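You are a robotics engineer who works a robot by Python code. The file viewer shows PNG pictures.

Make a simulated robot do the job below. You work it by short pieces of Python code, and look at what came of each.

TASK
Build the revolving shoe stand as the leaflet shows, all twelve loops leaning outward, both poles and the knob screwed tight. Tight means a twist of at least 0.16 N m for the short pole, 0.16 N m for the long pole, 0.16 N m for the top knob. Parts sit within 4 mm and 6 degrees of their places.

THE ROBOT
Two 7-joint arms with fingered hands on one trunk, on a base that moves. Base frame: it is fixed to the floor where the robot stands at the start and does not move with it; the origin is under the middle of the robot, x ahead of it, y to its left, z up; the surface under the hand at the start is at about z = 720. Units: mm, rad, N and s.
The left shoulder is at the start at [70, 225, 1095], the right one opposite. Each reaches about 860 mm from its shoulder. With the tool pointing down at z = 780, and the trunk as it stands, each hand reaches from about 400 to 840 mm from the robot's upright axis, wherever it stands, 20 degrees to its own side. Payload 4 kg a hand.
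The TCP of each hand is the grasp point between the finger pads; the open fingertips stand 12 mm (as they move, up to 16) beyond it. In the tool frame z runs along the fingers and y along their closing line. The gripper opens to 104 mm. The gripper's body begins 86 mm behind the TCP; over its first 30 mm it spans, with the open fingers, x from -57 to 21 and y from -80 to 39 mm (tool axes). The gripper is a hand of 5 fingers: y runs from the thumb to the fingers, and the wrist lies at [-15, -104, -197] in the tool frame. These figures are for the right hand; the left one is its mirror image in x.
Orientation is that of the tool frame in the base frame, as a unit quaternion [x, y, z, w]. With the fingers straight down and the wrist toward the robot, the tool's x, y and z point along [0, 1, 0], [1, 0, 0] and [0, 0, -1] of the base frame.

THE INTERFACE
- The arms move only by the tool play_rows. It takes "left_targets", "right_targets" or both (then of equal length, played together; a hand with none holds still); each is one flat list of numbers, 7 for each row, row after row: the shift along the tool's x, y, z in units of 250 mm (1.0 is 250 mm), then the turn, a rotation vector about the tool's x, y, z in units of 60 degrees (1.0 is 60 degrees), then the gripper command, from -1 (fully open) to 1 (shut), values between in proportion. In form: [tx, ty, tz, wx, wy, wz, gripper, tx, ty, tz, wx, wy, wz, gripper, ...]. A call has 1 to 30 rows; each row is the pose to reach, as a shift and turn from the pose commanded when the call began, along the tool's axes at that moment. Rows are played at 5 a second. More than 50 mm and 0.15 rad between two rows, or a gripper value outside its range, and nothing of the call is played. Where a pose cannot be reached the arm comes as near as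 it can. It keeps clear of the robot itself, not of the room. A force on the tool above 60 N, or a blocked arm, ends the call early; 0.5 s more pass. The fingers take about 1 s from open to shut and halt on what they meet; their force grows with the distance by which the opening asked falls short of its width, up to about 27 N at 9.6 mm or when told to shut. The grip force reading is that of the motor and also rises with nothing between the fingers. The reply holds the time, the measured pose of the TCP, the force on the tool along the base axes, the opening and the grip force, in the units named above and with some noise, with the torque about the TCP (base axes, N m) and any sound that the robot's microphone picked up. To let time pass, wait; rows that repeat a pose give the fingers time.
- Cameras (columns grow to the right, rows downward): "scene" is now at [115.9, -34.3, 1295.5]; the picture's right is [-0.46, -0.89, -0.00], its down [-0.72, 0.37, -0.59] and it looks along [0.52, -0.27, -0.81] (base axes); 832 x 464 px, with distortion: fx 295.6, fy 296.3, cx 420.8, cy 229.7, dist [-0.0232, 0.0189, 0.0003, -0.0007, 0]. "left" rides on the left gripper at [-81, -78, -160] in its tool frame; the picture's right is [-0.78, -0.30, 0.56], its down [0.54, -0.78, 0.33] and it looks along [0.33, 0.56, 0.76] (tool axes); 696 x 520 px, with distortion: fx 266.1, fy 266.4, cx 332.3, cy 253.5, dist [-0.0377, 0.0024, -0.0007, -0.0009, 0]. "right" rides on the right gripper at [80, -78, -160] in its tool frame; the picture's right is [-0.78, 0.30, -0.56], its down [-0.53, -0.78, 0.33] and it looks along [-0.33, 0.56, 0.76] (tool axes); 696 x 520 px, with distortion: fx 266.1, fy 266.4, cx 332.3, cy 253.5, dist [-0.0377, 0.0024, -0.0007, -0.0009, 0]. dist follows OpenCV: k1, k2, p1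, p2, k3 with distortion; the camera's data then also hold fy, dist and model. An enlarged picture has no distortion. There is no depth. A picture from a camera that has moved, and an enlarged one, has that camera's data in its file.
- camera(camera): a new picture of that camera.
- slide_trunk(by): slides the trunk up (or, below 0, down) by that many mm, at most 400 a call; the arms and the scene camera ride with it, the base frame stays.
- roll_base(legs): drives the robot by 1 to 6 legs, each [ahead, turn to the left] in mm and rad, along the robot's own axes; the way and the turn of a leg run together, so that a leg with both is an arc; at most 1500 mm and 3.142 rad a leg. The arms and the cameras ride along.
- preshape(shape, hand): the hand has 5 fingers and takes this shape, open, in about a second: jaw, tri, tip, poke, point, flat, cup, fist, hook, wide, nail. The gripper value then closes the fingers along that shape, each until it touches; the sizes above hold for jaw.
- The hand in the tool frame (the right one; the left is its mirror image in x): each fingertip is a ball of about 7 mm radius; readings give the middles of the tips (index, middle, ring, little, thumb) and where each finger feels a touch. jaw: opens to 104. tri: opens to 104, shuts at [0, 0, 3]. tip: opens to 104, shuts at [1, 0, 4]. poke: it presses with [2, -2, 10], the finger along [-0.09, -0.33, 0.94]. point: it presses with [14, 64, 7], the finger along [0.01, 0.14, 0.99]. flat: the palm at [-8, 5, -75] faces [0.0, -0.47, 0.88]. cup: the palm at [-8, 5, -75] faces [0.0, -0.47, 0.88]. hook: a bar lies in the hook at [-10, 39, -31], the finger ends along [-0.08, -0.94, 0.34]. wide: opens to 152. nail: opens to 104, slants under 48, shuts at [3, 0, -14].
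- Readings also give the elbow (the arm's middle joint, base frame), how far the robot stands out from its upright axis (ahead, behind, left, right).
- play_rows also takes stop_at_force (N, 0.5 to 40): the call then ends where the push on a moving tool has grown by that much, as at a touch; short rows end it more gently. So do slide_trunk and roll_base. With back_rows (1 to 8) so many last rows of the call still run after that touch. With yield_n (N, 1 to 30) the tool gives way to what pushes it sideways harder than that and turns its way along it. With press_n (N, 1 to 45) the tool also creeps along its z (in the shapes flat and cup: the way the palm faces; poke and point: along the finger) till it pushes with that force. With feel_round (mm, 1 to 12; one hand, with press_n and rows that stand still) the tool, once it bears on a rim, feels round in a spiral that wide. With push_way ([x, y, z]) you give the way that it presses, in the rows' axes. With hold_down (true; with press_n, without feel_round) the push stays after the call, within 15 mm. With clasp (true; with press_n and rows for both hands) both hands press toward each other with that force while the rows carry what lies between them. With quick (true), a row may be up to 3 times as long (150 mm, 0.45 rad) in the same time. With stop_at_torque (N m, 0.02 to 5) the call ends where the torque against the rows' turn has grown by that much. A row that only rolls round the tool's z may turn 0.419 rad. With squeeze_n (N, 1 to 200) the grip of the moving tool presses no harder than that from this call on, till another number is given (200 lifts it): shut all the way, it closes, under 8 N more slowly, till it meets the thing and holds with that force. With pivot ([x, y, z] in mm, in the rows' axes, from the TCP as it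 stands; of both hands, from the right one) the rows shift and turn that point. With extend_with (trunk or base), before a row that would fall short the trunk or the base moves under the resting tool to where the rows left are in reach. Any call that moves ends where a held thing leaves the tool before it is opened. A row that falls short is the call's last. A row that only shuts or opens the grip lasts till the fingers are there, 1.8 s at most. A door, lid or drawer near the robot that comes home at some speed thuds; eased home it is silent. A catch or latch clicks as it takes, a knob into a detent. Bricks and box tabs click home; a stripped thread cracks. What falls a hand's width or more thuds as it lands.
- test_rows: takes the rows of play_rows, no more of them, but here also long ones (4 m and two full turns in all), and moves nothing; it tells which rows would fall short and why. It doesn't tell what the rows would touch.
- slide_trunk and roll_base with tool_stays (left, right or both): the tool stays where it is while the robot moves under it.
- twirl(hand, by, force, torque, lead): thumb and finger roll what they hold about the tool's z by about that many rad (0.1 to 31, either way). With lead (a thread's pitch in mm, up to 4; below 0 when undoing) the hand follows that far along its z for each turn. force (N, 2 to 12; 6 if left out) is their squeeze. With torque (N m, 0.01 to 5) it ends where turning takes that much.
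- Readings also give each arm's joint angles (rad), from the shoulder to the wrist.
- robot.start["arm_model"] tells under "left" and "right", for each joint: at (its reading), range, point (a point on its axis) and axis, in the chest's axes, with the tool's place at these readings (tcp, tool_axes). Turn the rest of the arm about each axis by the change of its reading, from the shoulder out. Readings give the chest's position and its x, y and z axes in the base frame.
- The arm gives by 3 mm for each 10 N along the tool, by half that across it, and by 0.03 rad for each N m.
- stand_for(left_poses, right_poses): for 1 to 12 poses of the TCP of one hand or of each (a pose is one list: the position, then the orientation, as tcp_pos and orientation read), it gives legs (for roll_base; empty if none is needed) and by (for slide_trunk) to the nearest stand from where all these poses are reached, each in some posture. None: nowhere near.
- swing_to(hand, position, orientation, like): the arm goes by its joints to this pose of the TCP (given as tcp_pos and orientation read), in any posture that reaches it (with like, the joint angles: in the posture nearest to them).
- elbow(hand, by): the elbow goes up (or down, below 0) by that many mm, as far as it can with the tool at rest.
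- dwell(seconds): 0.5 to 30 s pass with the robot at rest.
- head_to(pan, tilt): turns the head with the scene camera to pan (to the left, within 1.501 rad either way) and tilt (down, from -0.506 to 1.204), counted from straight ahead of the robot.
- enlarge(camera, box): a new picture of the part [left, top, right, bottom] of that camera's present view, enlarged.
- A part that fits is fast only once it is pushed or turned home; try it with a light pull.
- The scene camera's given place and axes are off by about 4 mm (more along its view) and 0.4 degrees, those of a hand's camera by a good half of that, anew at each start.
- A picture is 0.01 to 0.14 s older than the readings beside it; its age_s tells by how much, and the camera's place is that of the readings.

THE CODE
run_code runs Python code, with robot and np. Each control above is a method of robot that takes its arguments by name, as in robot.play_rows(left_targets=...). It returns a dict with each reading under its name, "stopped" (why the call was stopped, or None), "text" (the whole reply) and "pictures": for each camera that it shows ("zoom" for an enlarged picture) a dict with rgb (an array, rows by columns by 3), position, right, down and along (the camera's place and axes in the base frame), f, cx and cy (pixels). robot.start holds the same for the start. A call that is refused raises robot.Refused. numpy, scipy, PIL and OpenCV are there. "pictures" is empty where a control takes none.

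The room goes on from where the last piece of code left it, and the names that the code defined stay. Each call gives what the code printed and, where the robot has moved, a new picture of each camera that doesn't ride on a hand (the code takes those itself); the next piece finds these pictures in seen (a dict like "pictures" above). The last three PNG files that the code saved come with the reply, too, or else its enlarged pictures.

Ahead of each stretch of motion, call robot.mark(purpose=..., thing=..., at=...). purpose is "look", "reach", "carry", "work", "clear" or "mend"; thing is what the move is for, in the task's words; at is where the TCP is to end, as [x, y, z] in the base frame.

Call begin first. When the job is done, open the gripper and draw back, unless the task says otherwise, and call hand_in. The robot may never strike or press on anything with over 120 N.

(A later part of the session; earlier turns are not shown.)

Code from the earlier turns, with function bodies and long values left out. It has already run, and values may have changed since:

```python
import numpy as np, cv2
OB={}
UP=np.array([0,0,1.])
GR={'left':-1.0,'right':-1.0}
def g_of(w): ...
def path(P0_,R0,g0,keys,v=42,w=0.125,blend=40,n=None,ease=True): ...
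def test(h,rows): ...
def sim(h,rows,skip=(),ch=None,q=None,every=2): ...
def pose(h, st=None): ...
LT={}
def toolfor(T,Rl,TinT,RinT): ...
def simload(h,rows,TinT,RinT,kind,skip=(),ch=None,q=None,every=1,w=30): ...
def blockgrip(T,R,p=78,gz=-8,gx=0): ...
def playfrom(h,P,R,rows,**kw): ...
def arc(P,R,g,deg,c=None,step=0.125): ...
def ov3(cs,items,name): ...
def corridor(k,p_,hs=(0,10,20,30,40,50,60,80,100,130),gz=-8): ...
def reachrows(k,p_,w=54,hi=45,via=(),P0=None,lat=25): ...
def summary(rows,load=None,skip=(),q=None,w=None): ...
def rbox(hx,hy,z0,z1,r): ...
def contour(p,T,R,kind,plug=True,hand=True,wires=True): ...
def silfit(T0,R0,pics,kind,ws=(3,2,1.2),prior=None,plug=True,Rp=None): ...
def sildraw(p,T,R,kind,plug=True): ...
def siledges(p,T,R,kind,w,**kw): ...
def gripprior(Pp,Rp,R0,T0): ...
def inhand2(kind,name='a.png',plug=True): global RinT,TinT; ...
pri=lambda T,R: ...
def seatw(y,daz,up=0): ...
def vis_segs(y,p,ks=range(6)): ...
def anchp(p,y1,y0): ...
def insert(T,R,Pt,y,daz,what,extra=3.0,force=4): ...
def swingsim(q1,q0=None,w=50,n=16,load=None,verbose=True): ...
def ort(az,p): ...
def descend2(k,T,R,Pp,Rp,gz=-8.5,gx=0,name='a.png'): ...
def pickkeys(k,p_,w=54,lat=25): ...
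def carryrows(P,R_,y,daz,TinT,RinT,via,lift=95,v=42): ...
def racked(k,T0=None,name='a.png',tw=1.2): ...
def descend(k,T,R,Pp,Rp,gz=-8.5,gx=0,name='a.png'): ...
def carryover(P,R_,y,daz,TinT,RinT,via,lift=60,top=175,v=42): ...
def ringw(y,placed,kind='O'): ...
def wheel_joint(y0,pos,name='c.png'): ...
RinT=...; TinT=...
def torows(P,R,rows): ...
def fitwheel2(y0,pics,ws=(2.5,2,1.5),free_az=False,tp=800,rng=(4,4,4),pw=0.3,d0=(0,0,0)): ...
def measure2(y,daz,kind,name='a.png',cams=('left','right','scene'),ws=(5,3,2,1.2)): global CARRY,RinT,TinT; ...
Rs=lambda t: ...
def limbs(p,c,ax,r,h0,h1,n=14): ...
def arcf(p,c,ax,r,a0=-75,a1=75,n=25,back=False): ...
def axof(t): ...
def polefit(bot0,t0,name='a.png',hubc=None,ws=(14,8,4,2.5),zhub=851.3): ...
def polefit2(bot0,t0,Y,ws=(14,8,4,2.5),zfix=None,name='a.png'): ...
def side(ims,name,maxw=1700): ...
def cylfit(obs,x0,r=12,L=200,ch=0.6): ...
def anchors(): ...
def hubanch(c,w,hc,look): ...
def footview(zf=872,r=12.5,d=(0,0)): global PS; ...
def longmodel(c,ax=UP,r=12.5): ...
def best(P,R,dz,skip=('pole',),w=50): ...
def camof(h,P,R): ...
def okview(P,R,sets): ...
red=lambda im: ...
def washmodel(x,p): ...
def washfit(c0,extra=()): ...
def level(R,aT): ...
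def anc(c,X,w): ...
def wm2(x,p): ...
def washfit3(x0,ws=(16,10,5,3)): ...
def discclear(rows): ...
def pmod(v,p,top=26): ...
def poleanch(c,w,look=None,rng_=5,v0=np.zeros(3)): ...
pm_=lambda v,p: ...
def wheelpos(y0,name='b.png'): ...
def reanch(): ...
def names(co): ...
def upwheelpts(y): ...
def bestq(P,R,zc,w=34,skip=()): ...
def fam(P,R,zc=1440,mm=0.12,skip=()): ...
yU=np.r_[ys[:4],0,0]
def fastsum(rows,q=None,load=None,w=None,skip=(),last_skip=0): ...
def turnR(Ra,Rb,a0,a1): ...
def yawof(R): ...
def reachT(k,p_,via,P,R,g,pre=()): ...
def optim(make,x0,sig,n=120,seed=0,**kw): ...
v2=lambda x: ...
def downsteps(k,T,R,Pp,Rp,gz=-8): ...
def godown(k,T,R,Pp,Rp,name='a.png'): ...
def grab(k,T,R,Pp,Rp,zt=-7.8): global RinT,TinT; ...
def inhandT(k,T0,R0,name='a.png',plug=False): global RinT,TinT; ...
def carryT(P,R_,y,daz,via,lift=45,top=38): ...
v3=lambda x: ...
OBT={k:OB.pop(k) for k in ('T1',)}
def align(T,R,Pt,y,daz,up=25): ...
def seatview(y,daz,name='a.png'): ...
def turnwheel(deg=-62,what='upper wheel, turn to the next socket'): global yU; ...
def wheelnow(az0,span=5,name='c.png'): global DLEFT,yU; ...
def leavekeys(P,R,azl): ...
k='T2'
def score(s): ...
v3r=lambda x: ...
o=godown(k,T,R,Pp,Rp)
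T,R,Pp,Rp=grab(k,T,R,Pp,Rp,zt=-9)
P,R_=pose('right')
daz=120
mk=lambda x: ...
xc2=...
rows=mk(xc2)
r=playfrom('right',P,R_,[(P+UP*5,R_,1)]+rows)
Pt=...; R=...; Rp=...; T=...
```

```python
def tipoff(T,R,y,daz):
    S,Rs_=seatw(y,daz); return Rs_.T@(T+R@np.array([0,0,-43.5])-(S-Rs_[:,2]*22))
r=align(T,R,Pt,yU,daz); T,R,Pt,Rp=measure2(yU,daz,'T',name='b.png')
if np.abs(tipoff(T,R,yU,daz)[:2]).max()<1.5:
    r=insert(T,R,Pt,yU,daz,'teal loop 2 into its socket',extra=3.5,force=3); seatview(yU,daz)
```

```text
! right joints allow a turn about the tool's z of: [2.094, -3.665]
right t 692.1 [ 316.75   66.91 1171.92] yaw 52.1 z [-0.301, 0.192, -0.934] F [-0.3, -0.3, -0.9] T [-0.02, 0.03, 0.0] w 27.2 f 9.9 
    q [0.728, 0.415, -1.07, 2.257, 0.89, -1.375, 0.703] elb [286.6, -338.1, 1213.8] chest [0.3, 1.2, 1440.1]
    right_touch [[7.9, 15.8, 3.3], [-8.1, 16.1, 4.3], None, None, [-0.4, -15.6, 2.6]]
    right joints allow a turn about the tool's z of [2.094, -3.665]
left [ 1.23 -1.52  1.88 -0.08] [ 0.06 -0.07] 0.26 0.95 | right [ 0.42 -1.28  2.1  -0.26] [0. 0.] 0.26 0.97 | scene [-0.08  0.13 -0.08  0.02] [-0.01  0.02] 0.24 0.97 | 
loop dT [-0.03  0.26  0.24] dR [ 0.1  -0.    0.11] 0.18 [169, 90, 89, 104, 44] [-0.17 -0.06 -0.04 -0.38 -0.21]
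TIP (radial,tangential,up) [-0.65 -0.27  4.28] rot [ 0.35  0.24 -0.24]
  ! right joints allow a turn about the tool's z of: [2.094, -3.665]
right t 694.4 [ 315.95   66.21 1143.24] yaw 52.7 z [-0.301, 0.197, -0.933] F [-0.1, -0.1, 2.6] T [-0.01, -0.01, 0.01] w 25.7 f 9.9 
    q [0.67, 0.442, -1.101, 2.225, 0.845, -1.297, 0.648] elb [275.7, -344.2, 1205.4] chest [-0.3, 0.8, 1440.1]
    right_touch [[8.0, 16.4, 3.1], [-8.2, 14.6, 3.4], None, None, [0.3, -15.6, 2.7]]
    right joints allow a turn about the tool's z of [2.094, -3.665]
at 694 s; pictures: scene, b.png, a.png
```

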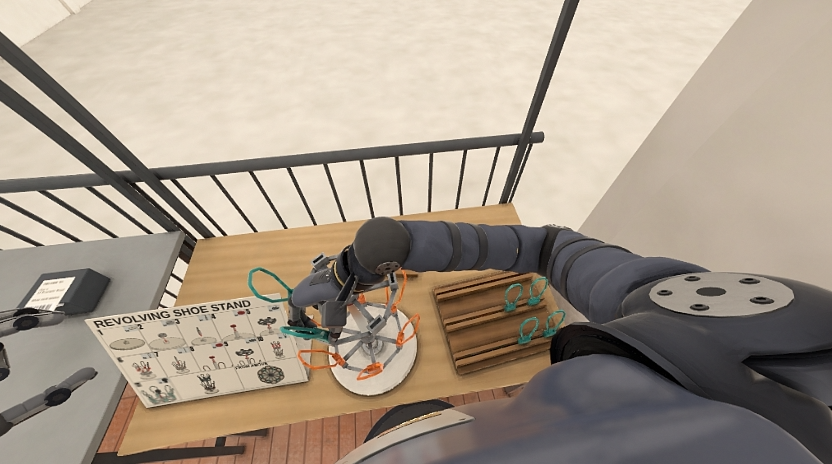

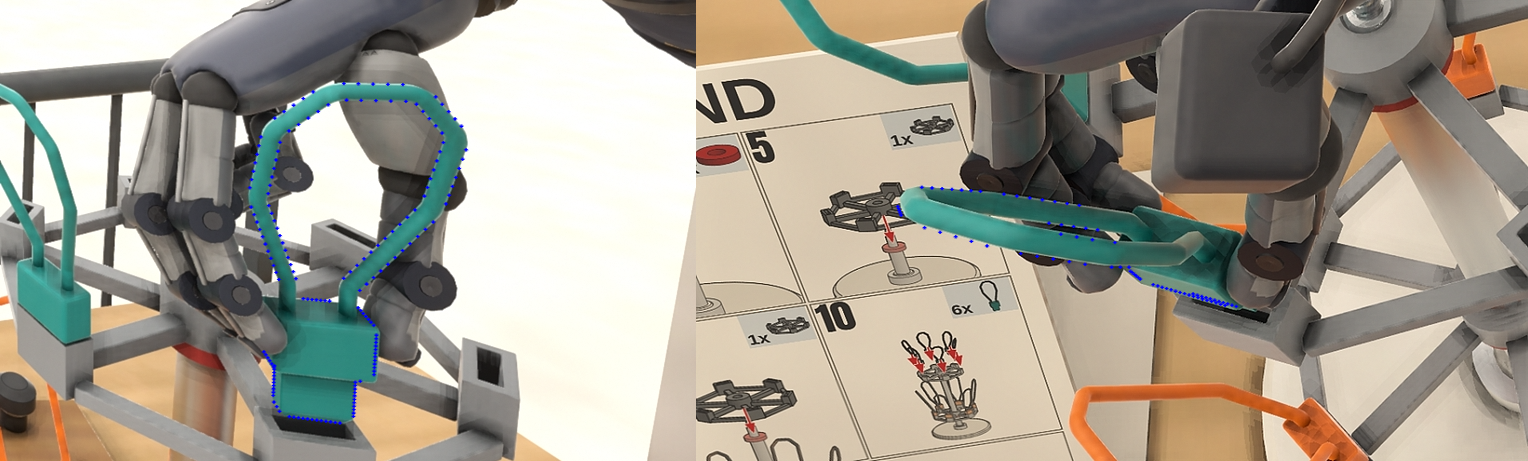

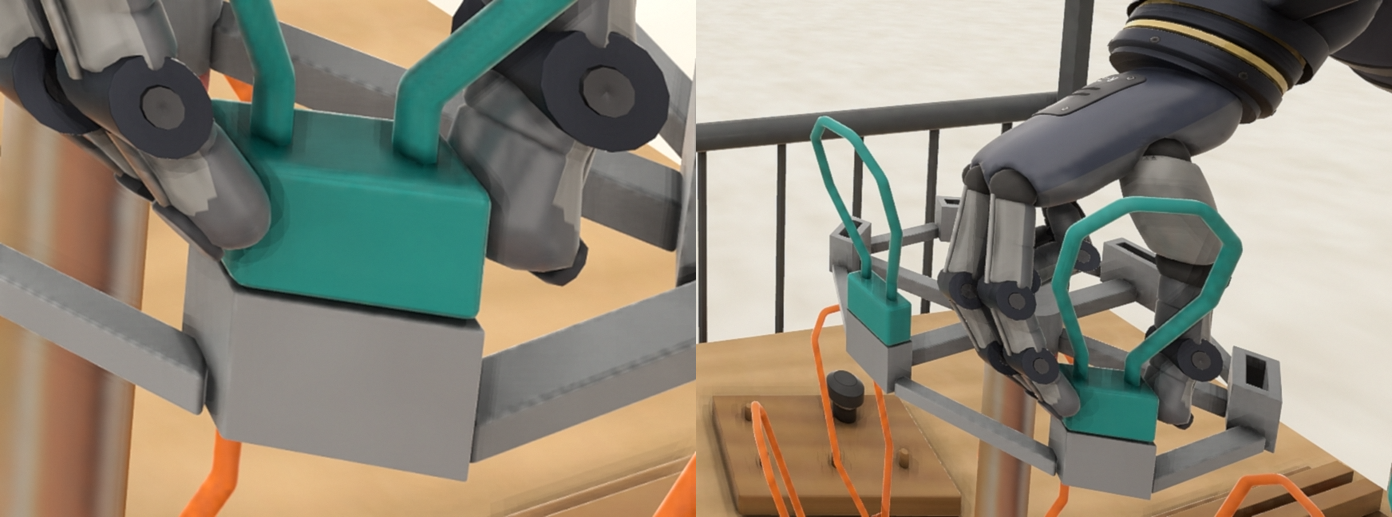

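```python
placedU=[60,120]; FULL=[1,2]; wheelnow(yU[3],span=2)
P,R=pose('right'); azl=yU[3]+120; k='T3'; pk=64
mk=lambda x:reachT(k,pk,v3r(x),P,R,GR['right'],pre=leavekeys(P,R,azl))
xr3=optim(mk,[410,-50,1200,0.1,450,-190,1120,0.3,310,-300,970,0.7],[25,25,25,.1]*3,n=200,last_skip=4,first_skip=3)
rows=mk(xr3); sim('right',rows,every=2); Pg,Rg=blockgrip(*LT[k],p=pk); t_=test('right',rows+[(Pg+UP*20,Rg,0),(Pg,Rg,0)])
```

```text
wheel [ 386.15   10.88 1126.82   21.41] tilt [-1.31  2.72] left [ 2.14 -1.9   1.18] 0.24 0.95
[470.12, -85.22, 1209.98, 0.19, 423.72, -160.88, 1059.5, 0.41, 250.94, -250.58, 919.65, 0.76] {'pen': 0.0, 'L': 836, 'n': 25, 'err': np.float64(0.0), 'marg': 0.21, 'hand': (38, 'wheelU', 'thumb', 8), 'load': (999,), 'dq': np.float64(0.2), 'q': array([-0.69,  0.46, -0.29,  1.7 , -0.69, -1.15,  2.77]), 'elb': array([-100., -366., 1197.])} 36
0 [ 320.   63. 1157.] e0 [ 0.7   0.45 -1.08  2.24  0.89 -1.32  0.66] [ 278. -347. 1213.] [(5, 'ringU', 'finger'), (18, 'wheelU', 'finger')]
2 [ 358.   27. 1195.] e0 [ 0.76  0.53 -0.95  2.25  1.01 -1.36  0.67] [ 285. -373. 1237.] [(38, 'pole', 'finger'), (47, 'ringU', 'finger')]
4 [ 420.  -34. 1203.] e0 [ 0.74  0.68 -0.82  2.21  1.05 -1.32  0.71] [ 264. -418. 1254.] [(59, 'wheelU', 'finger'), (65, 'pole', 'finger')]
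6 [ 458.  -89. 1190.] e0 [ 0.66  0.8  -0.73  2.18  0.97 -1.25  0.81] [ 234. -449. 1260.] [(60, 'wheelU', 'finger'), (106, 'pole', 'thumb')]
8 [ 445. -127. 1127.] e0 [ 0.39  0.9  -0.71  2.26  0.66 -1.13  1.07] [ 172. -472. 1247.] [(38, 'wheelU', 'thumb'), (74, 'wall', 'upper')]
10 [ 416. -160. 1064.] e0 [ 0.09  0.92 -0.68  2.29  0.27 -1.07  1.37] [ 110. -478. 1233.] [(49, 'ring', 'finger'), (53, 'wall', 'upper')]
12 [ 372. -188. 1018.] e0 [-0.21  0.87 -0.63  2.3  -0.11 -1.1   1.67] [  46. -469. 1221.] [(46, 'wall', 'upper'), (50, 'ring', 'thumb')]
14 [ 323. -213.  978.] e0 [-0.46  0.77 -0.58  2.26 -0.44 -1.14  1.94] [ -18. -447. 1214.] [(52, 'wall', 'upper'), (79, 'ring', 'thumb')]
16 [ 274. -241.  939.] e0 [-0.63  0.65 -0.54  2.17 -0.67 -1.17  2.19] [ -71. -417. 1214.] [(67, 'wall', 'upper'), (113, 'ring', 'cam')]
18 [ 236. -291.  923.] e0 [-0.76  0.61 -0.44  2.13 -0.74 -1.22  2.41] [-103. -406. 1228.] [(62, 'T3', 'finger'), (69, 'wall', 'upper')]
20 [ 209. -360.  924.] e0 [-0.87  0.61 -0.29  2.12 -0.66 -1.26  2.58] [-121. -410. 1248.] [(42, 'T3', 'finger'), (61, 'wall', 'upper')]
22 [ 198. -393.  861.] e0 [-0.76  0.5  -0.26  1.86 -0.65 -1.22  2.71] [-113. -379. 1215.] [(20, 'T3', 'finger'), (27, 'T4', 'finger')]
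24 [ 198. -393.  823.] e0 [-0.69  0.46 -0.29  1.7  -0.69 -1.15  2.77] [-100. -366. 1197.] [(13, 'T3', 'finger'), (21, 'T4', 'finger')]
every row is in reach
right fingertips at the last pose, as now bent (base frame): [[222.0, -418.0, 778.0], [206.0, -415.0, 771.0], [165.0, -384.0, 826.0], [153.0, -381.0, 825.0], [220.0, -376.0, 775.0]]
at 694 s; pictures: scene, c.png
```

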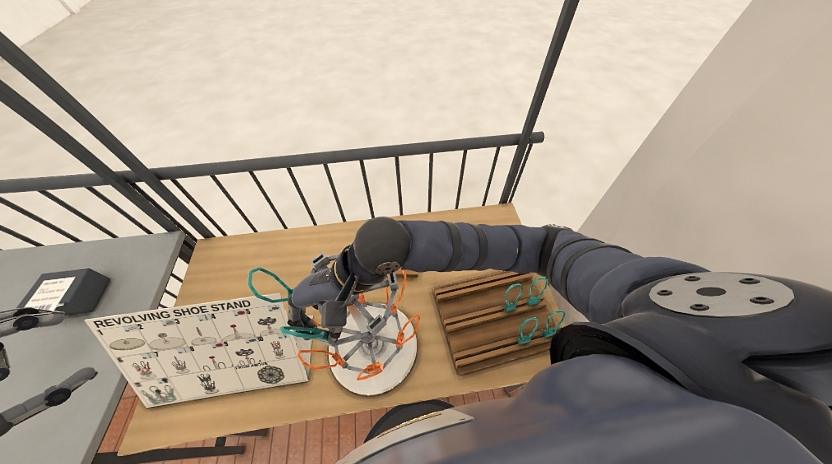

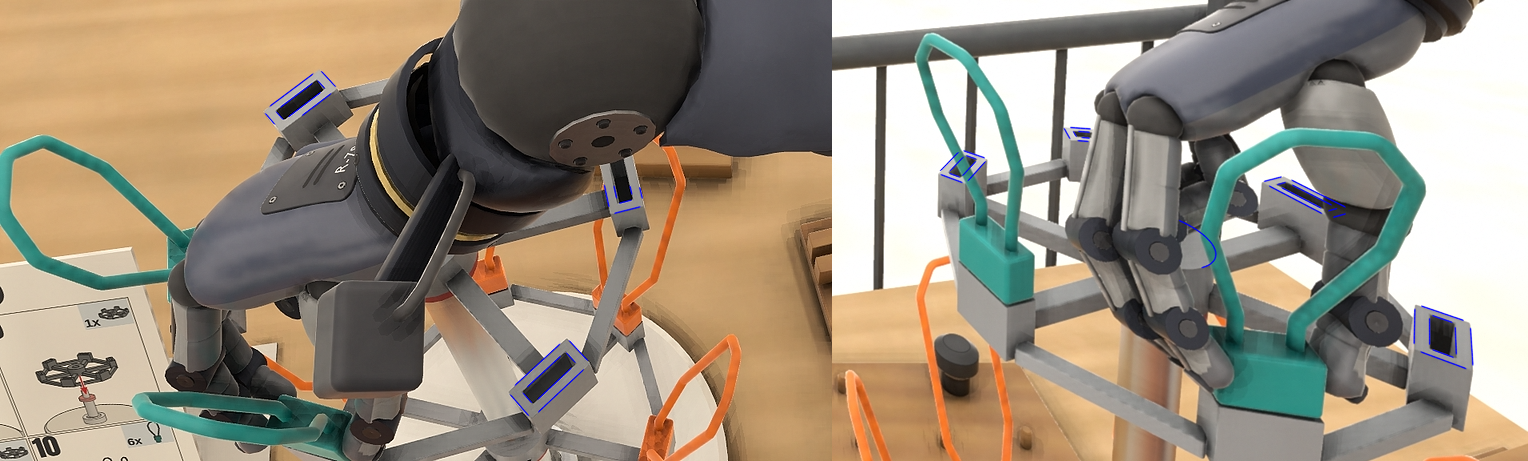

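```python
robot.mark(purpose='reach',thing='teal loop 3',at=[float(v) for v in Pg])
r=playfrom('right',P,R,[(P,R,g_of(36)),(P,R,g_of(42))]+rows); T,R,Pp,Rp=racked(k,name='b.png'); wheelnow(yU[3],span=3)
if not r['stopped']:
    o=godown(k,T,R,Pp,Rp)
    if o: T,R,Pp,Rp=o
```

```text
! right joints allow a turn about the tool's z of: [3.84, -4.014]
right t 701.0 [ 197.4  -395.16  820.68] yaw -98.9 z [0.431, -0.074, -0.899] F [-1.0, -0.4, 0.3] T [0.02, 0.01, 0.02] w 53.3 f 0.1 
    q [-0.695, 0.424, -0.255, 1.695, -0.703, -1.126, 2.738] elb [-102.5, -359.5, 1194.4] chest [-0.1, 0.9, 1439.6]
    right joints allow a turn about the tool's z of [3.84, -4.014]
dT [-0.28  0.15 -1.19] dR [ 0.65  0.2  -0.8 ] 0.19 [152, 138] [0.02 0.05] 
tips [[-7.9, -36.0, 38.6], [-24.1, -36.2, 31.0], [-17.5, 33.6, 34.8]]
wheel [ 385.92   10.75 1126.95   21.22] tilt [-0.97  2.68] left [ 2.12 -1.73  1.11] 0.24 0.98
d [ 17.4  -0.6 -43.1] clear [np.float64(9.5), np.float64(8.6), np.float64(7.0), np.float64(3.4), np.float64(2.0)]
  ! right joints allow a turn about the tool's z of: [3.665, -4.189]
right t 703.4 [ 215.33 -395.6   779.27] yaw -98.8 z [0.43, -0.074, -0.9] F [-0.5, -0.4, -0.8] T [0.01, -0.02, -0.01] w 39.9 f 0.1 
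    q [-0.571, 0.37, -0.276, 1.496, -0.742, -1.051, 2.77] elb [-79.9, -340.2, 1169.6] chest [0.2, 0.7, 1439.6]
    right joints allow a turn about the tool's z of [3.665, -4.189]
dT [-0.54 -1.56 -0.24] dR [0.28 0.13 0.  ] 0.22 [145, 112] [-0.09  0.25] 
tips [[8.1, -25.9, -3.3], [-7.2, -26.1, -11.4], [-0.6, 28.2, -6.7]]
at 703 s; pictures: scene, b.png, c.png, a.png
```

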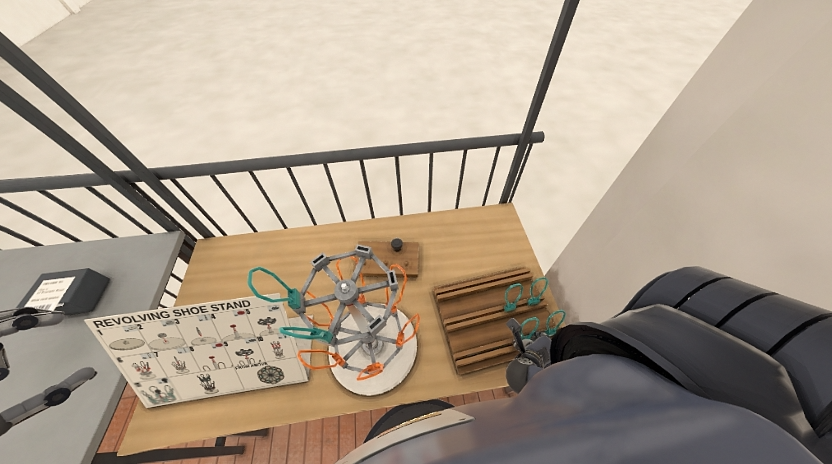

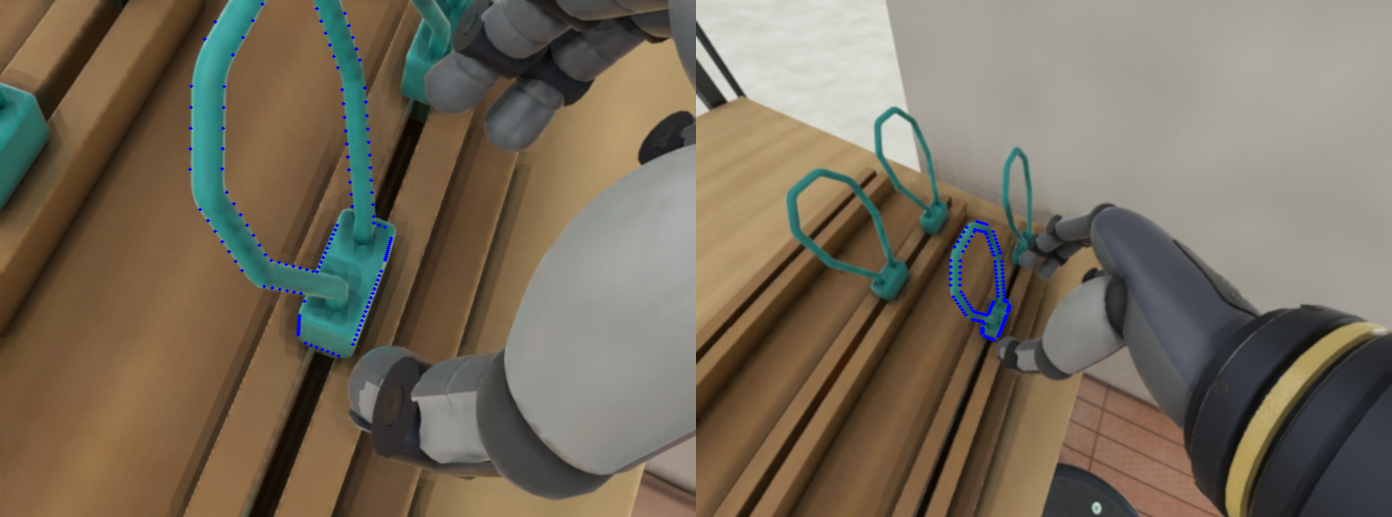

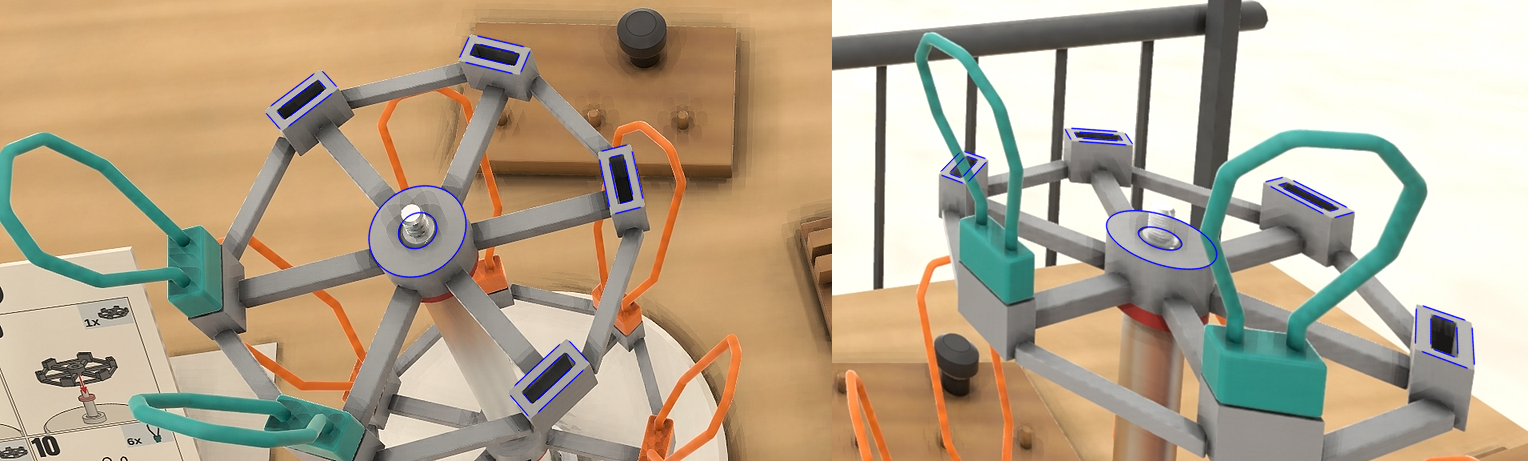

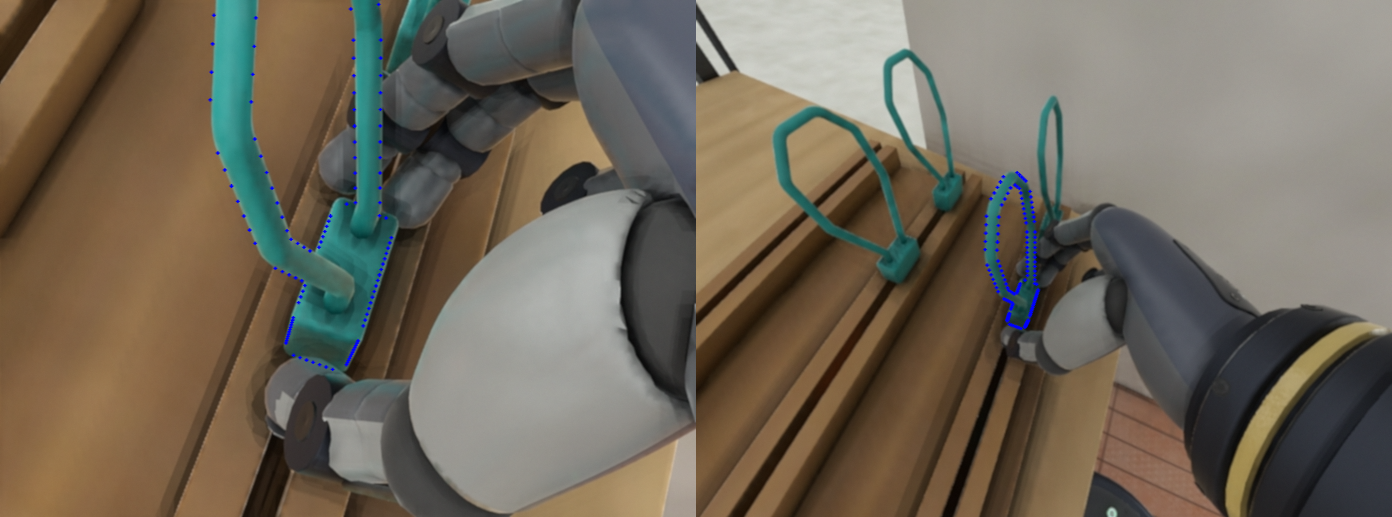

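```python
T,R,Pp,Rp=grab(k,T,R,Pp,Rp,zt=-9)
OBT[k]=OB.pop(k); P,R_=pose('right'); daz=180
mk=lambda x:carryT(P,R_,yU,daz,v3(x))
xc3=optim(mk,[260,-320,900,0.11,420,-200,1080,0.55,380,-90,1240,0.85],[20,20,20,.06]*3,n=180,load=(TinT,RinT,'T'),w=28,skip=('railT',),last_skip=3,first_skip=2)
rows=mk(xc3); q=simload('right',rows,TinT,RinT,'T',every=2,w=28,skip=('railT',)); t_=test('right',rows)
Pi,Ri=rows[-1][:2]; print(fastsum([(Pi-UP*36,Ri,1)],q=q,w=28,skip=('wheelU',)),fastsum(arc(Pi-UP*36,Ri,0,-62,c=yU[:3]),q=q,w=34,skip=('wheelU','ringU')))
```

```text
corr [-0.1 -0.7 -1.8]
  ! right joints allow a turn about the tool's z of: [3.665, -4.189]
right t 704.7 [ 215.32 -394.88  778.25] yaw -98.8 z [0.429, -0.074, -0.9] F [-0.1, -0.7, 0.0] T [0.0, 0.0, -0.01] w 26.7 f 8.1 
    q [-0.571, 0.37, -0.276, 1.492, -0.742, -1.049, 2.772] elb [-79.9, -340.2, 1169.6] chest [0.2, 0.7, 1439.6]
    right_touch [[9.1, 15.6, 4.0], [-7.0, 14.9, 4.2], None, None, [0.5, -14.9, 3.9]]
    right joints allow a turn about the tool's z of [3.665, -4.189]
[[9.2, 20.4, 3.3], [-8.3, 19.0, 3.7], [-24.5, -7.7, -56.5], [-36.3, -8.0, -62.9], [-0.5, -21.8, 2.5]]
dT [ 0.21  0.52 -1.1 ] dR [-0.07  0.42  1.36] 0.13 [118, 93, 121] [-0.05  0.05  0.01] 
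tips [[7.8, -20.6, -3.6], [-7.7, -18.9, -11.7], [-0.2, 21.8, -7.4]]
[264.81, -318.91, 900.53, 0.11, 460.02, -169.56, 1087.25, 0.36, 386.93, -105.1, 1233.85, 0.89] {'pen': 0.0, 'L': 770, 'n': 33, 'err': np.float64(0.0), 'marg': 0.22, 'hand': (42, 'T4', 'finger', 2), 'load': (42, 'wheelU', 22), 'dq': np.float64(0.16), 'q': array([ 0.88,  0.44, -1.03,  1.94,  1.72, -1.64, -0.37]), 'elb': array([ 316., -346., 1252.])} 53
0 [ 215. -395.  792.] e0 [-0.6   0.38 -0.27  1.56 -0.72 -1.08  2.74] [ -83. -344. 1174.] (20, 'T4', 'finger') ((29, 'T4'), 753)
2 [ 230. -372.  846.] e0 [-0.68  0.45 -0.28  1.8  -0.69 -1.15  2.61] [ -99. -363. 1194.] (42, 'T4', 'finger') ((62, 'T4'), 807)
4 [ 265. -324.  897.] e0 [-0.68  0.53 -0.35  2.   -0.67 -1.18  2.41] [ -92. -387. 1205.] (76, 'T5', 'finger') ((81, 'T5'), 858)
6 [ 313. -282.  946.] e0 [-0.59  0.63 -0.41  2.15 -0.55 -1.19  2.17] [ -60. -413. 1204.] (73, 'wall', 'upper') ((108, 'T5'), 908)
8 [ 364. -243.  996.] e0 [-0.41  0.72 -0.46  2.26 -0.34 -1.21  1.92] [  -9. -434. 1199.] (65, 'wall', 'upper') ((112, 'ring'), 957)
10 [ 416. -203. 1045.] e0 [-0.15  0.77 -0.51  2.29 -0.06 -1.23  1.67] [  56. -446. 1196.] (70, 'ring', 'thumb') ((68, 'ring'), 1006)
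12 [ 448. -174. 1085.] e0 [ 0.07  0.82 -0.55  2.28  0.24 -1.2   1.45] [ 110. -457. 1209.] (65, 'ring', 'thumb') ((50, 'ring'), 1046)
14 [ 449. -160. 1110.] e0 [ 0.19  0.91 -0.57  2.27  0.51 -1.09  1.23] [ 133. -477. 1237.] (60, 'wall', 'upper') ((57, 'ring'), 1071)
16 [ 439. -151. 1129.] e0 [ 0.3   1.   -0.61  2.24  0.81 -0.99  0.96] [ 148. -494. 1266.] (47, 'wall', 'upper') ((66, 'wheelU'), 1090)
18 [ 430. -143. 1148.] e0 [ 0.43  1.03 -0.66  2.2   1.12 -0.98  0.65] [ 166. -500. 1284.] (46, 'wall', 'upper') ((57, 'wheelU'), 1109)
20 [ 420. -134. 1168.] e0 [ 0.55  1.01 -0.69  2.13  1.38 -1.06  0.34] [ 187. -494. 1289.] (57, 'wall', 'upper') ((51, 'wheelU'), 1129)
22 [ 410. -126. 1187.] e0 [ 0.66  0.94 -0.71  2.06  1.57 -1.21  0.1 ] [ 214. -481. 1288.] (60, 'wheelU', 'finger') ((42, 'wheelU'), 1148)
24 [ 400. -117. 1207.] e0 [ 0.77  0.85 -0.74  1.99  1.7  -1.38 -0.08] [ 245. -461. 1287.] (69, 'wheelU', 'finger') ((45, 'wheelU'), 1168)
26 [ 389. -106. 1225.] e0 [ 0.87  0.75 -0.78  1.92  1.79 -1.54 -0.22] [ 276. -436. 1289.] (80, 'wheelU', 'finger') ((56, 'wheelU'), 1186)
28 [ 352.  -70. 1227.] e0 [ 0.91  0.62 -0.86  1.95  1.81 -1.62 -0.26] [ 303. -400. 1281.] (81, 'pole', 'finger') ((58, 'wheelU'), 1188)
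30 [ 305.  -21. 1212.] e0 [ 0.92  0.46 -0.98  1.98  1.76 -1.63 -0.26] [ 322. -353. 1264.] (49, 'ringU', 'finger') ((41, 'wheelU'), 1172)
32 [ 302.  -19. 1180.] e0 [ 0.88  0.44 -1.03  1.94  1.72 -1.64 -0.37] [ 316. -346. 1252.] (33, 'ringU', 'finger') ((9, 'wheelU'), 1140)
every row is in reach
right fingertips at the last pose, as now bent (base frame): [[285.0, -5.0, 1180.0], [300.0, 0.0, 1173.0], [347.0, -9.0, 1220.0], [359.0, -6.0, 1222.0], [307.0, -42.0, 1179.0]]
{'pen': 0.0, 'L': 0, 'n': 1, 'err': np.float64(0.0), 'marg': 0.41, 'hand': (25, 'pole', 'finger', 0), 'load': (999,), 'dq': np.float64(0.07), 'q': array([ 0.82,  0.45, -1.06,  1.9 ,  1.66, -1.6 , -0.44]), 'elb': array([ 304., -349., 1239.])} {'pen': 0.0, 'L': 91, 'n': 11, 'err': np.float64(0.0), 'marg': 0.3, 'hand': (25, 'pole', 'finger', 0), 'load': (999,), 'dq': np.float64(0.13), 'q': array([ 0.61,  0.44, -1.04,  2.21,  0.86, -1.29,  0.7 ]), 'elb': array([ 259., -345., 1195.])}
at 705 s; pictures: scene, a.png
```

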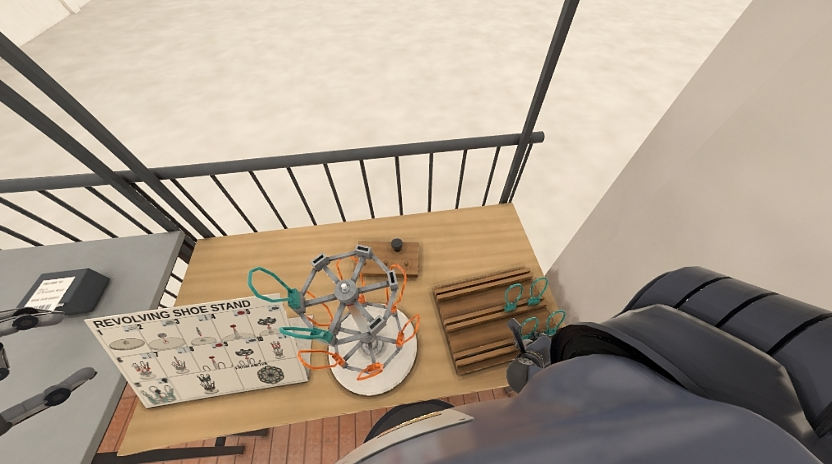

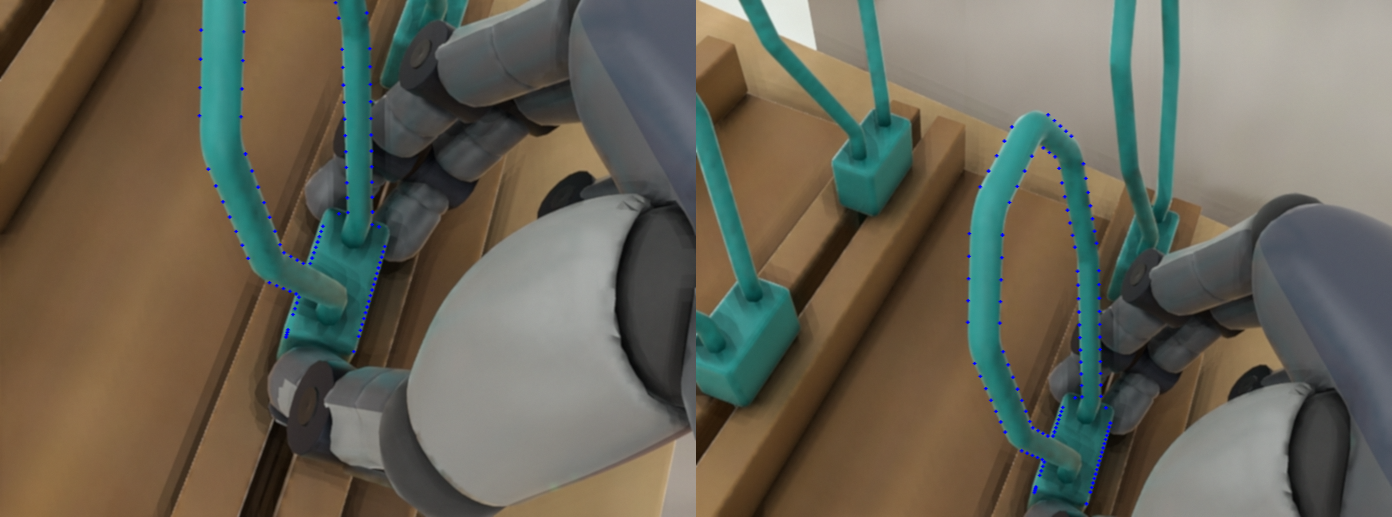

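```python
def carryT(P,R_,y,daz,via,lift=45,top=38,v=45,w=0.146):
    Pi,Ri=toolfor(*seatw(y,daz,35),TinT,RinT); yaw=lambda R:np.degrees(np.arctan2((R@RinT)[1,0],(R@RinT)[0,0])); a0=yaw(R_); a1=y[3]+daz
    a1=a0+(a1-a0+60)%360-60; Rs=turnR(R_,Ri,a0,a1)
    keys=[(P+UP*lift,R_,1,18)]+[(np.array(p,float),Rs(t),1,b) for p,t,b in via]+[(Pi+UP*top,Rs(0.98),1,30),(Pi,Ri,1)]
    return path(P,R_,1,keys,v=v,w=w)
xc3[3]=0.14; xc3[7]=0.46; xc3[11]=0.83
rows=mk(xc3); s=fastsum(rows,load=(TinT,RinT,'T'),w=28,skip=('railT',),last_skip=3,first_skip=2); print(s); t_=test('right',rows)
if 'every row' in t_['text'] and s['hand'][0]>33 and s['load'][0]>33:
    robot.mark(purpose='carry',thing='teal loop 3',at=[float(v) for v in rows[-1][0]-UP*35])
    r=playfrom('right',P,R_,[(P+UP*5,R_,1)]+rows)
    if not r['stopped']: T,R,Pt,Rp=measure2(yU,daz,'T')
```

```text
{'pen': 0.0, 'L': 767, 'n': 29, 'err': np.float64(0.1), 'marg': 0.25, 'hand': (25, 'wall', 'upper', 9), 'load': (43, 'wheelU', 19), 'dq': np.float64(0.2), 'q': array([ 0.95,  0.48, -1.11,  1.94,  1.77, -1.56, -0.38]), 'elb': array([ 324., -356., 1271.])}
every row is in reach
right fingertips at the last pose, as now bent (base frame): [[285.0, -5.0, 1181.0], [300.0, 0.0, 1173.0], [347.0, -9.0, 1221.0], [359.0, -6.0, 1223.0], [307.0, -42.0, 1180.0]]
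at 705 s; pictures: scene
```

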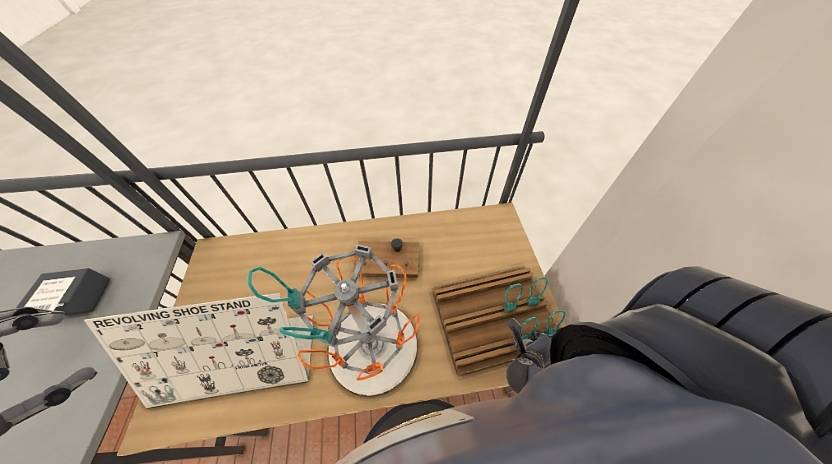

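```python
def score(s): return min(s['hand'][0],42)/42*2.5+min(s['load'][0],38)/38*2-s['pen']*0.7-s['err']*0.3-s['n']*0.04-max(0,s['n']-29)*0.3-s['L']*0.003-max(0,s['dq']-0.24)*4
xc3=optim(mk,[265,-310,900,0.13,455,-160,1087,0.39,387,-95,1234,0.82],[18,18,18,.05]*3,n=160,load=(TinT,RinT,'T'),w=28,skip=('railT','T4'),last_skip=3,first_skip=2)
rows=mk(xc3); s=fastsum(rows,load=(TinT,RinT,'T'),w=28,skip=('railT',),last_skip=3,first_skip=2); print(s); t_=test('right',rows)
if 'every row' in t_['text'] and s['hand'][0]>33 and s['load'][0]>33:
    robot.mark(purpose='carry',thing='teal loop 3',at=[float(v) for v in rows[-1][0]-UP*35])
    r=playfrom('right',P,R_,[(P+UP*5,R_,1)]+rows)
    if not r['stopped']: T,R,Pt,Rp=measure2(yU,daz,'T')
```

```text
[295.18, -320.5, 912.11, 0.13, 455.0, -159.25, 1083.56, 0.4, 376.75, -109.15, 1234.0, 0.81] {'pen': 0.0, 'L': 762, 'n': 29, 'err': np.float64(0.0), 'marg': 0.24, 'hand': (42, 'wall', 'upper', 15), 'load': (38, 'wheelU', 18), 'dq': np.float64(0.18), 'q': array([ 0.9 ,  0.45, -1.05,  1.94,  1.74, -1.61, -0.37]), 'elb': array([ 319., -350., 1259.])} 40
{'pen': 0.0, 'L': 762, 'n': 29, 'err': np.float64(0.0), 'marg': 0.24, 'hand': (41, 'T4', 'finger', 2), 'load': (38, 'wheelU', 18), 'dq': np.float64(0.18), 'q': array([ 0.9 ,  0.45, -1.05,  1.94,  1.74, -1.61, -0.37]), 'elb': array([ 319., -350., 1259.])}
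every row is in reach
right fingertips at the last pose, as now bent (base frame): [[285.0, -5.0, 1181.0], [300.0, 0.0, 1173.0], [347.0, -9.0, 1221.0], [359.0, -6.0, 1223.0], [307.0, -42.0, 1180.0]]
  ! right joints allow a turn about the tool's z of: [3.665, -2.618]
right t 711.2 [ 301.2  -19.9 1182.2] yaw 109.9 z [-0.404, -0.18, -0.897] F [0.9, 0.2, -0.6] T [-0.01, 0.0, 0.03] w 24.5 f 7.2 
    q [0.878, 0.449, -1.026, 1.944, 1.726, -1.628, -0.37] elb [313.7, -348.3, 1257.1] chest [0.4, 0.6, 1440.1]
    right_touch [[9.4, 15.2, 3.6], [-3.5, 16.1, 4.9], None, None, [1.3, -15.1, 2.7]]
    right joints allow a turn about the tool's z of [3.665, -2.618]
left [ 1.06 -0.55  1.54 -0.03] [-0.03 -0.13] 0.25 0.97 | right [ 0.55  0.51  0.86 -0.16] [-0. -0.] 0.26 0.95 | scene [-0.13  0.05 -0.    0.01] [-0.01 -0.01] 0.21 0.93 | 
loop dT [ 0.99 -0.82 -0.01] dR [-1.3  -4.17  4.06] 0.14 [99, 36, 83, 99, 114] [-0.28 -0.08 -0.01 -0.22 -0.06]
TIP (radial,tangential,up) [ 6.71  0.08 14.54] rot [-1.68 -4.02  4.13]
at 711 s; pictures: scene, a.png, b.png
```

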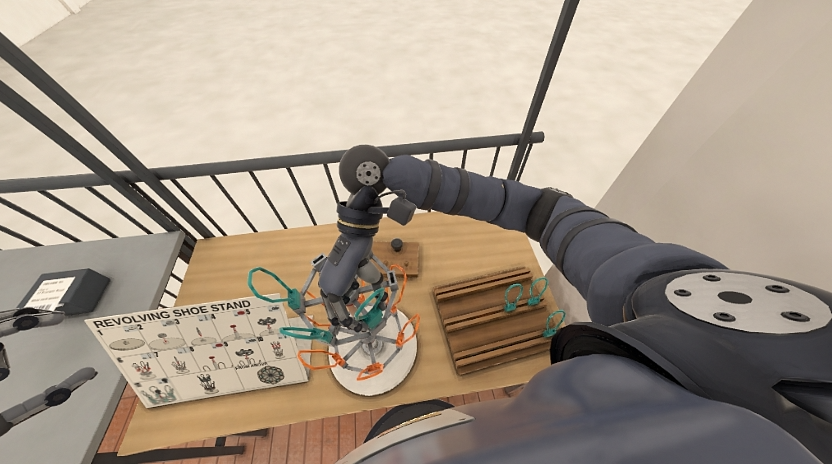

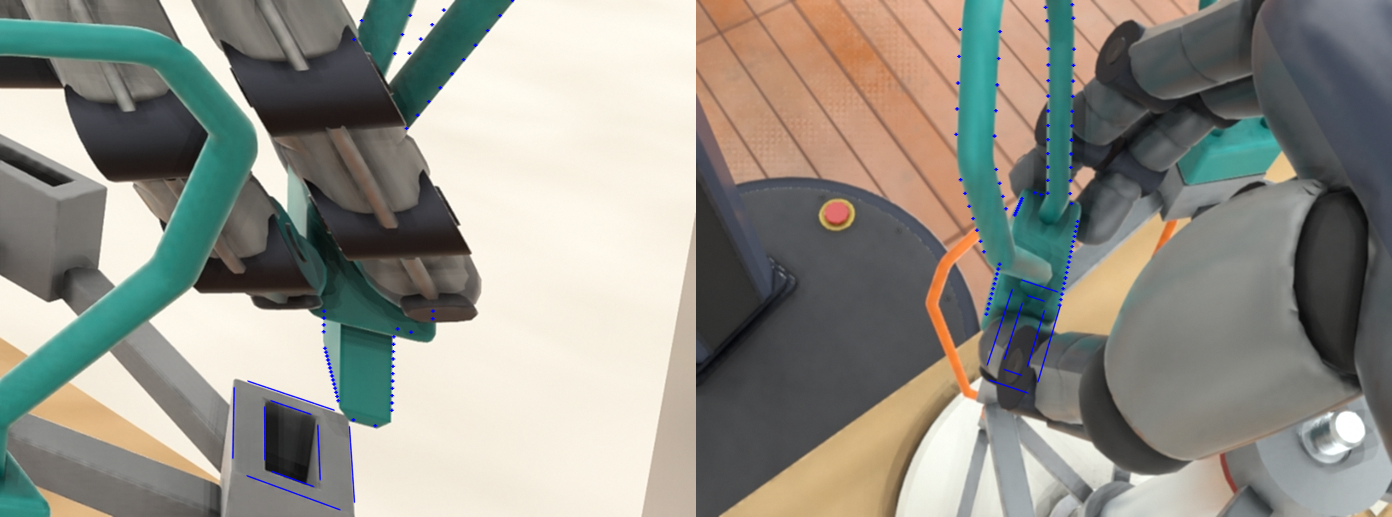

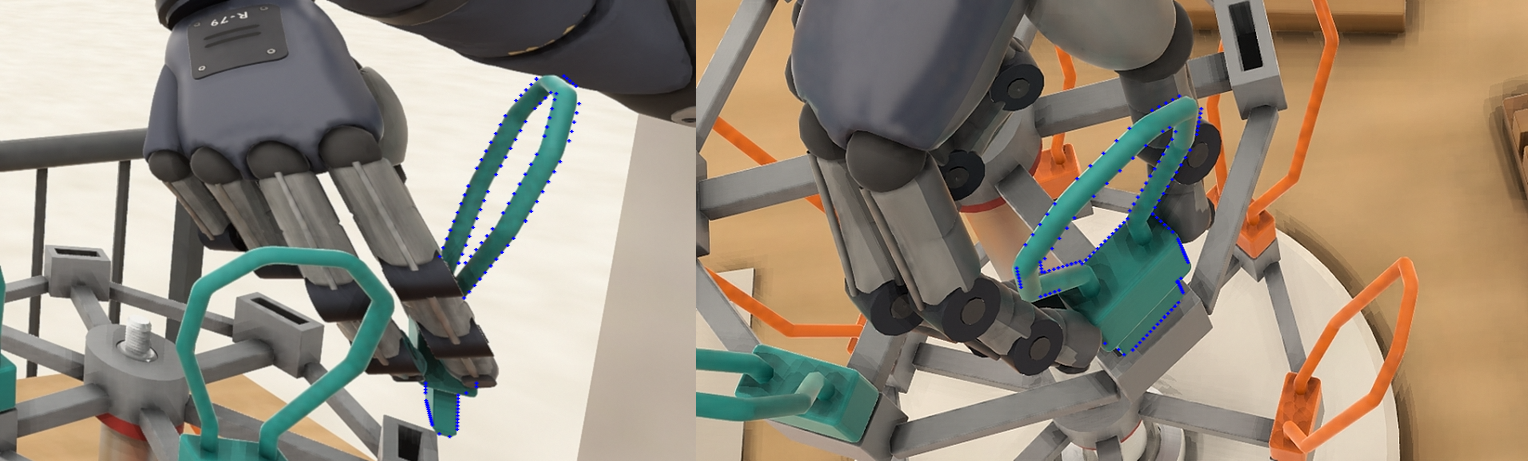

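```python
r=align(T,R,Pt,yU,daz); T,R,Pt,Rp=measure2(yU,daz,'T',name='c.png')
if np.abs(tipoff(T,R,yU,daz)[:2]).max()<1.5:
    r=insert(T,R,Pt,yU,daz,'teal loop 3 into its socket',extra=3.5,force=3); seatview(yU,daz)
```

```text
! right joints allow a turn about the tool's z of: [3.491, -2.793]
right t 712.1 [ 303.68  -18.53 1171.33] yaw 105.9 z [-0.34, -0.157, -0.927] F [0.5, 0.4, 0.4] T [0.02, 0.04, 0.01] w 24.5 f 7.5 
    q [0.86, 0.48, -1.033, 2.009, 1.628, -1.571, -0.33] elb [310.2, -355.1, 1252.8] chest [0.4, 0.9, 1440.1]
    right_touch [[9.2, 15.6, 4.1], [-4.0, 16.1, 5.1], None, None, [-0.2, -14.8, 3.3]]
    right joints allow a turn about the tool's z of [3.491, -2.793]
left [ 1.19 -0.64  1.45 -0.08] [ 0.01 -0.13] 0.25 0.97 | right [ 0.74 -0.05 -0.01  0.03] [ 0. -0.] 0.25 0.98 | scene [ 0.02 -0.05 -0.08 -0.05] [ 0.03 -0.01] 0.2 0.97 | 
loop dT [ 0.37 -0.14 -0.14] dR [ 0.21 -0.16 -0.16] 0.14 [105, 43, 84, 101, 78] [-0.28 -0.01  0.   -0.26 -0.1 ]
TIP (radial,tangential,up) [ 0.89 -0.32  3.46] rot [0.26 0.02 0.07]
STOPPED: stopped in row 9 (right hand): the force on the tool changed by as much as was asked; the commanded pose now lies on the row's line, as far along as the tool got
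  ! right joints allow a turn about the tool's z of: [3.491, -2.793]
  ! stopped in row 9 (right hand): the force on the tool changed by as much as was asked; the commanded pose now lies on the row's line, as far along as the tool got
right t 714.8 [ 305.18  -21.39 1143.94] yaw 105.9 z [-0.34, -0.156, -0.927] F [0.4, -0.5, 1.5] T [0.01, -0.04, -0.03] w 24.5 f 8.5 
    q [0.815, 0.494, -1.058, 1.977, 1.587, -1.543, -0.394] elb [299.1, -365.2, 1244.4] chest [0.0, 0.6, 1440.1]
    right_touch [[8.4, 14.9, 3.6], [-5.0, 17.2, 8.8], None, None, [1.4, -15.1, 3.0]]
    right joints allow a turn about the tool's z of [3.491, -2.793]
at 715 s; pictures: scene, c.png, b.png, a.png
```

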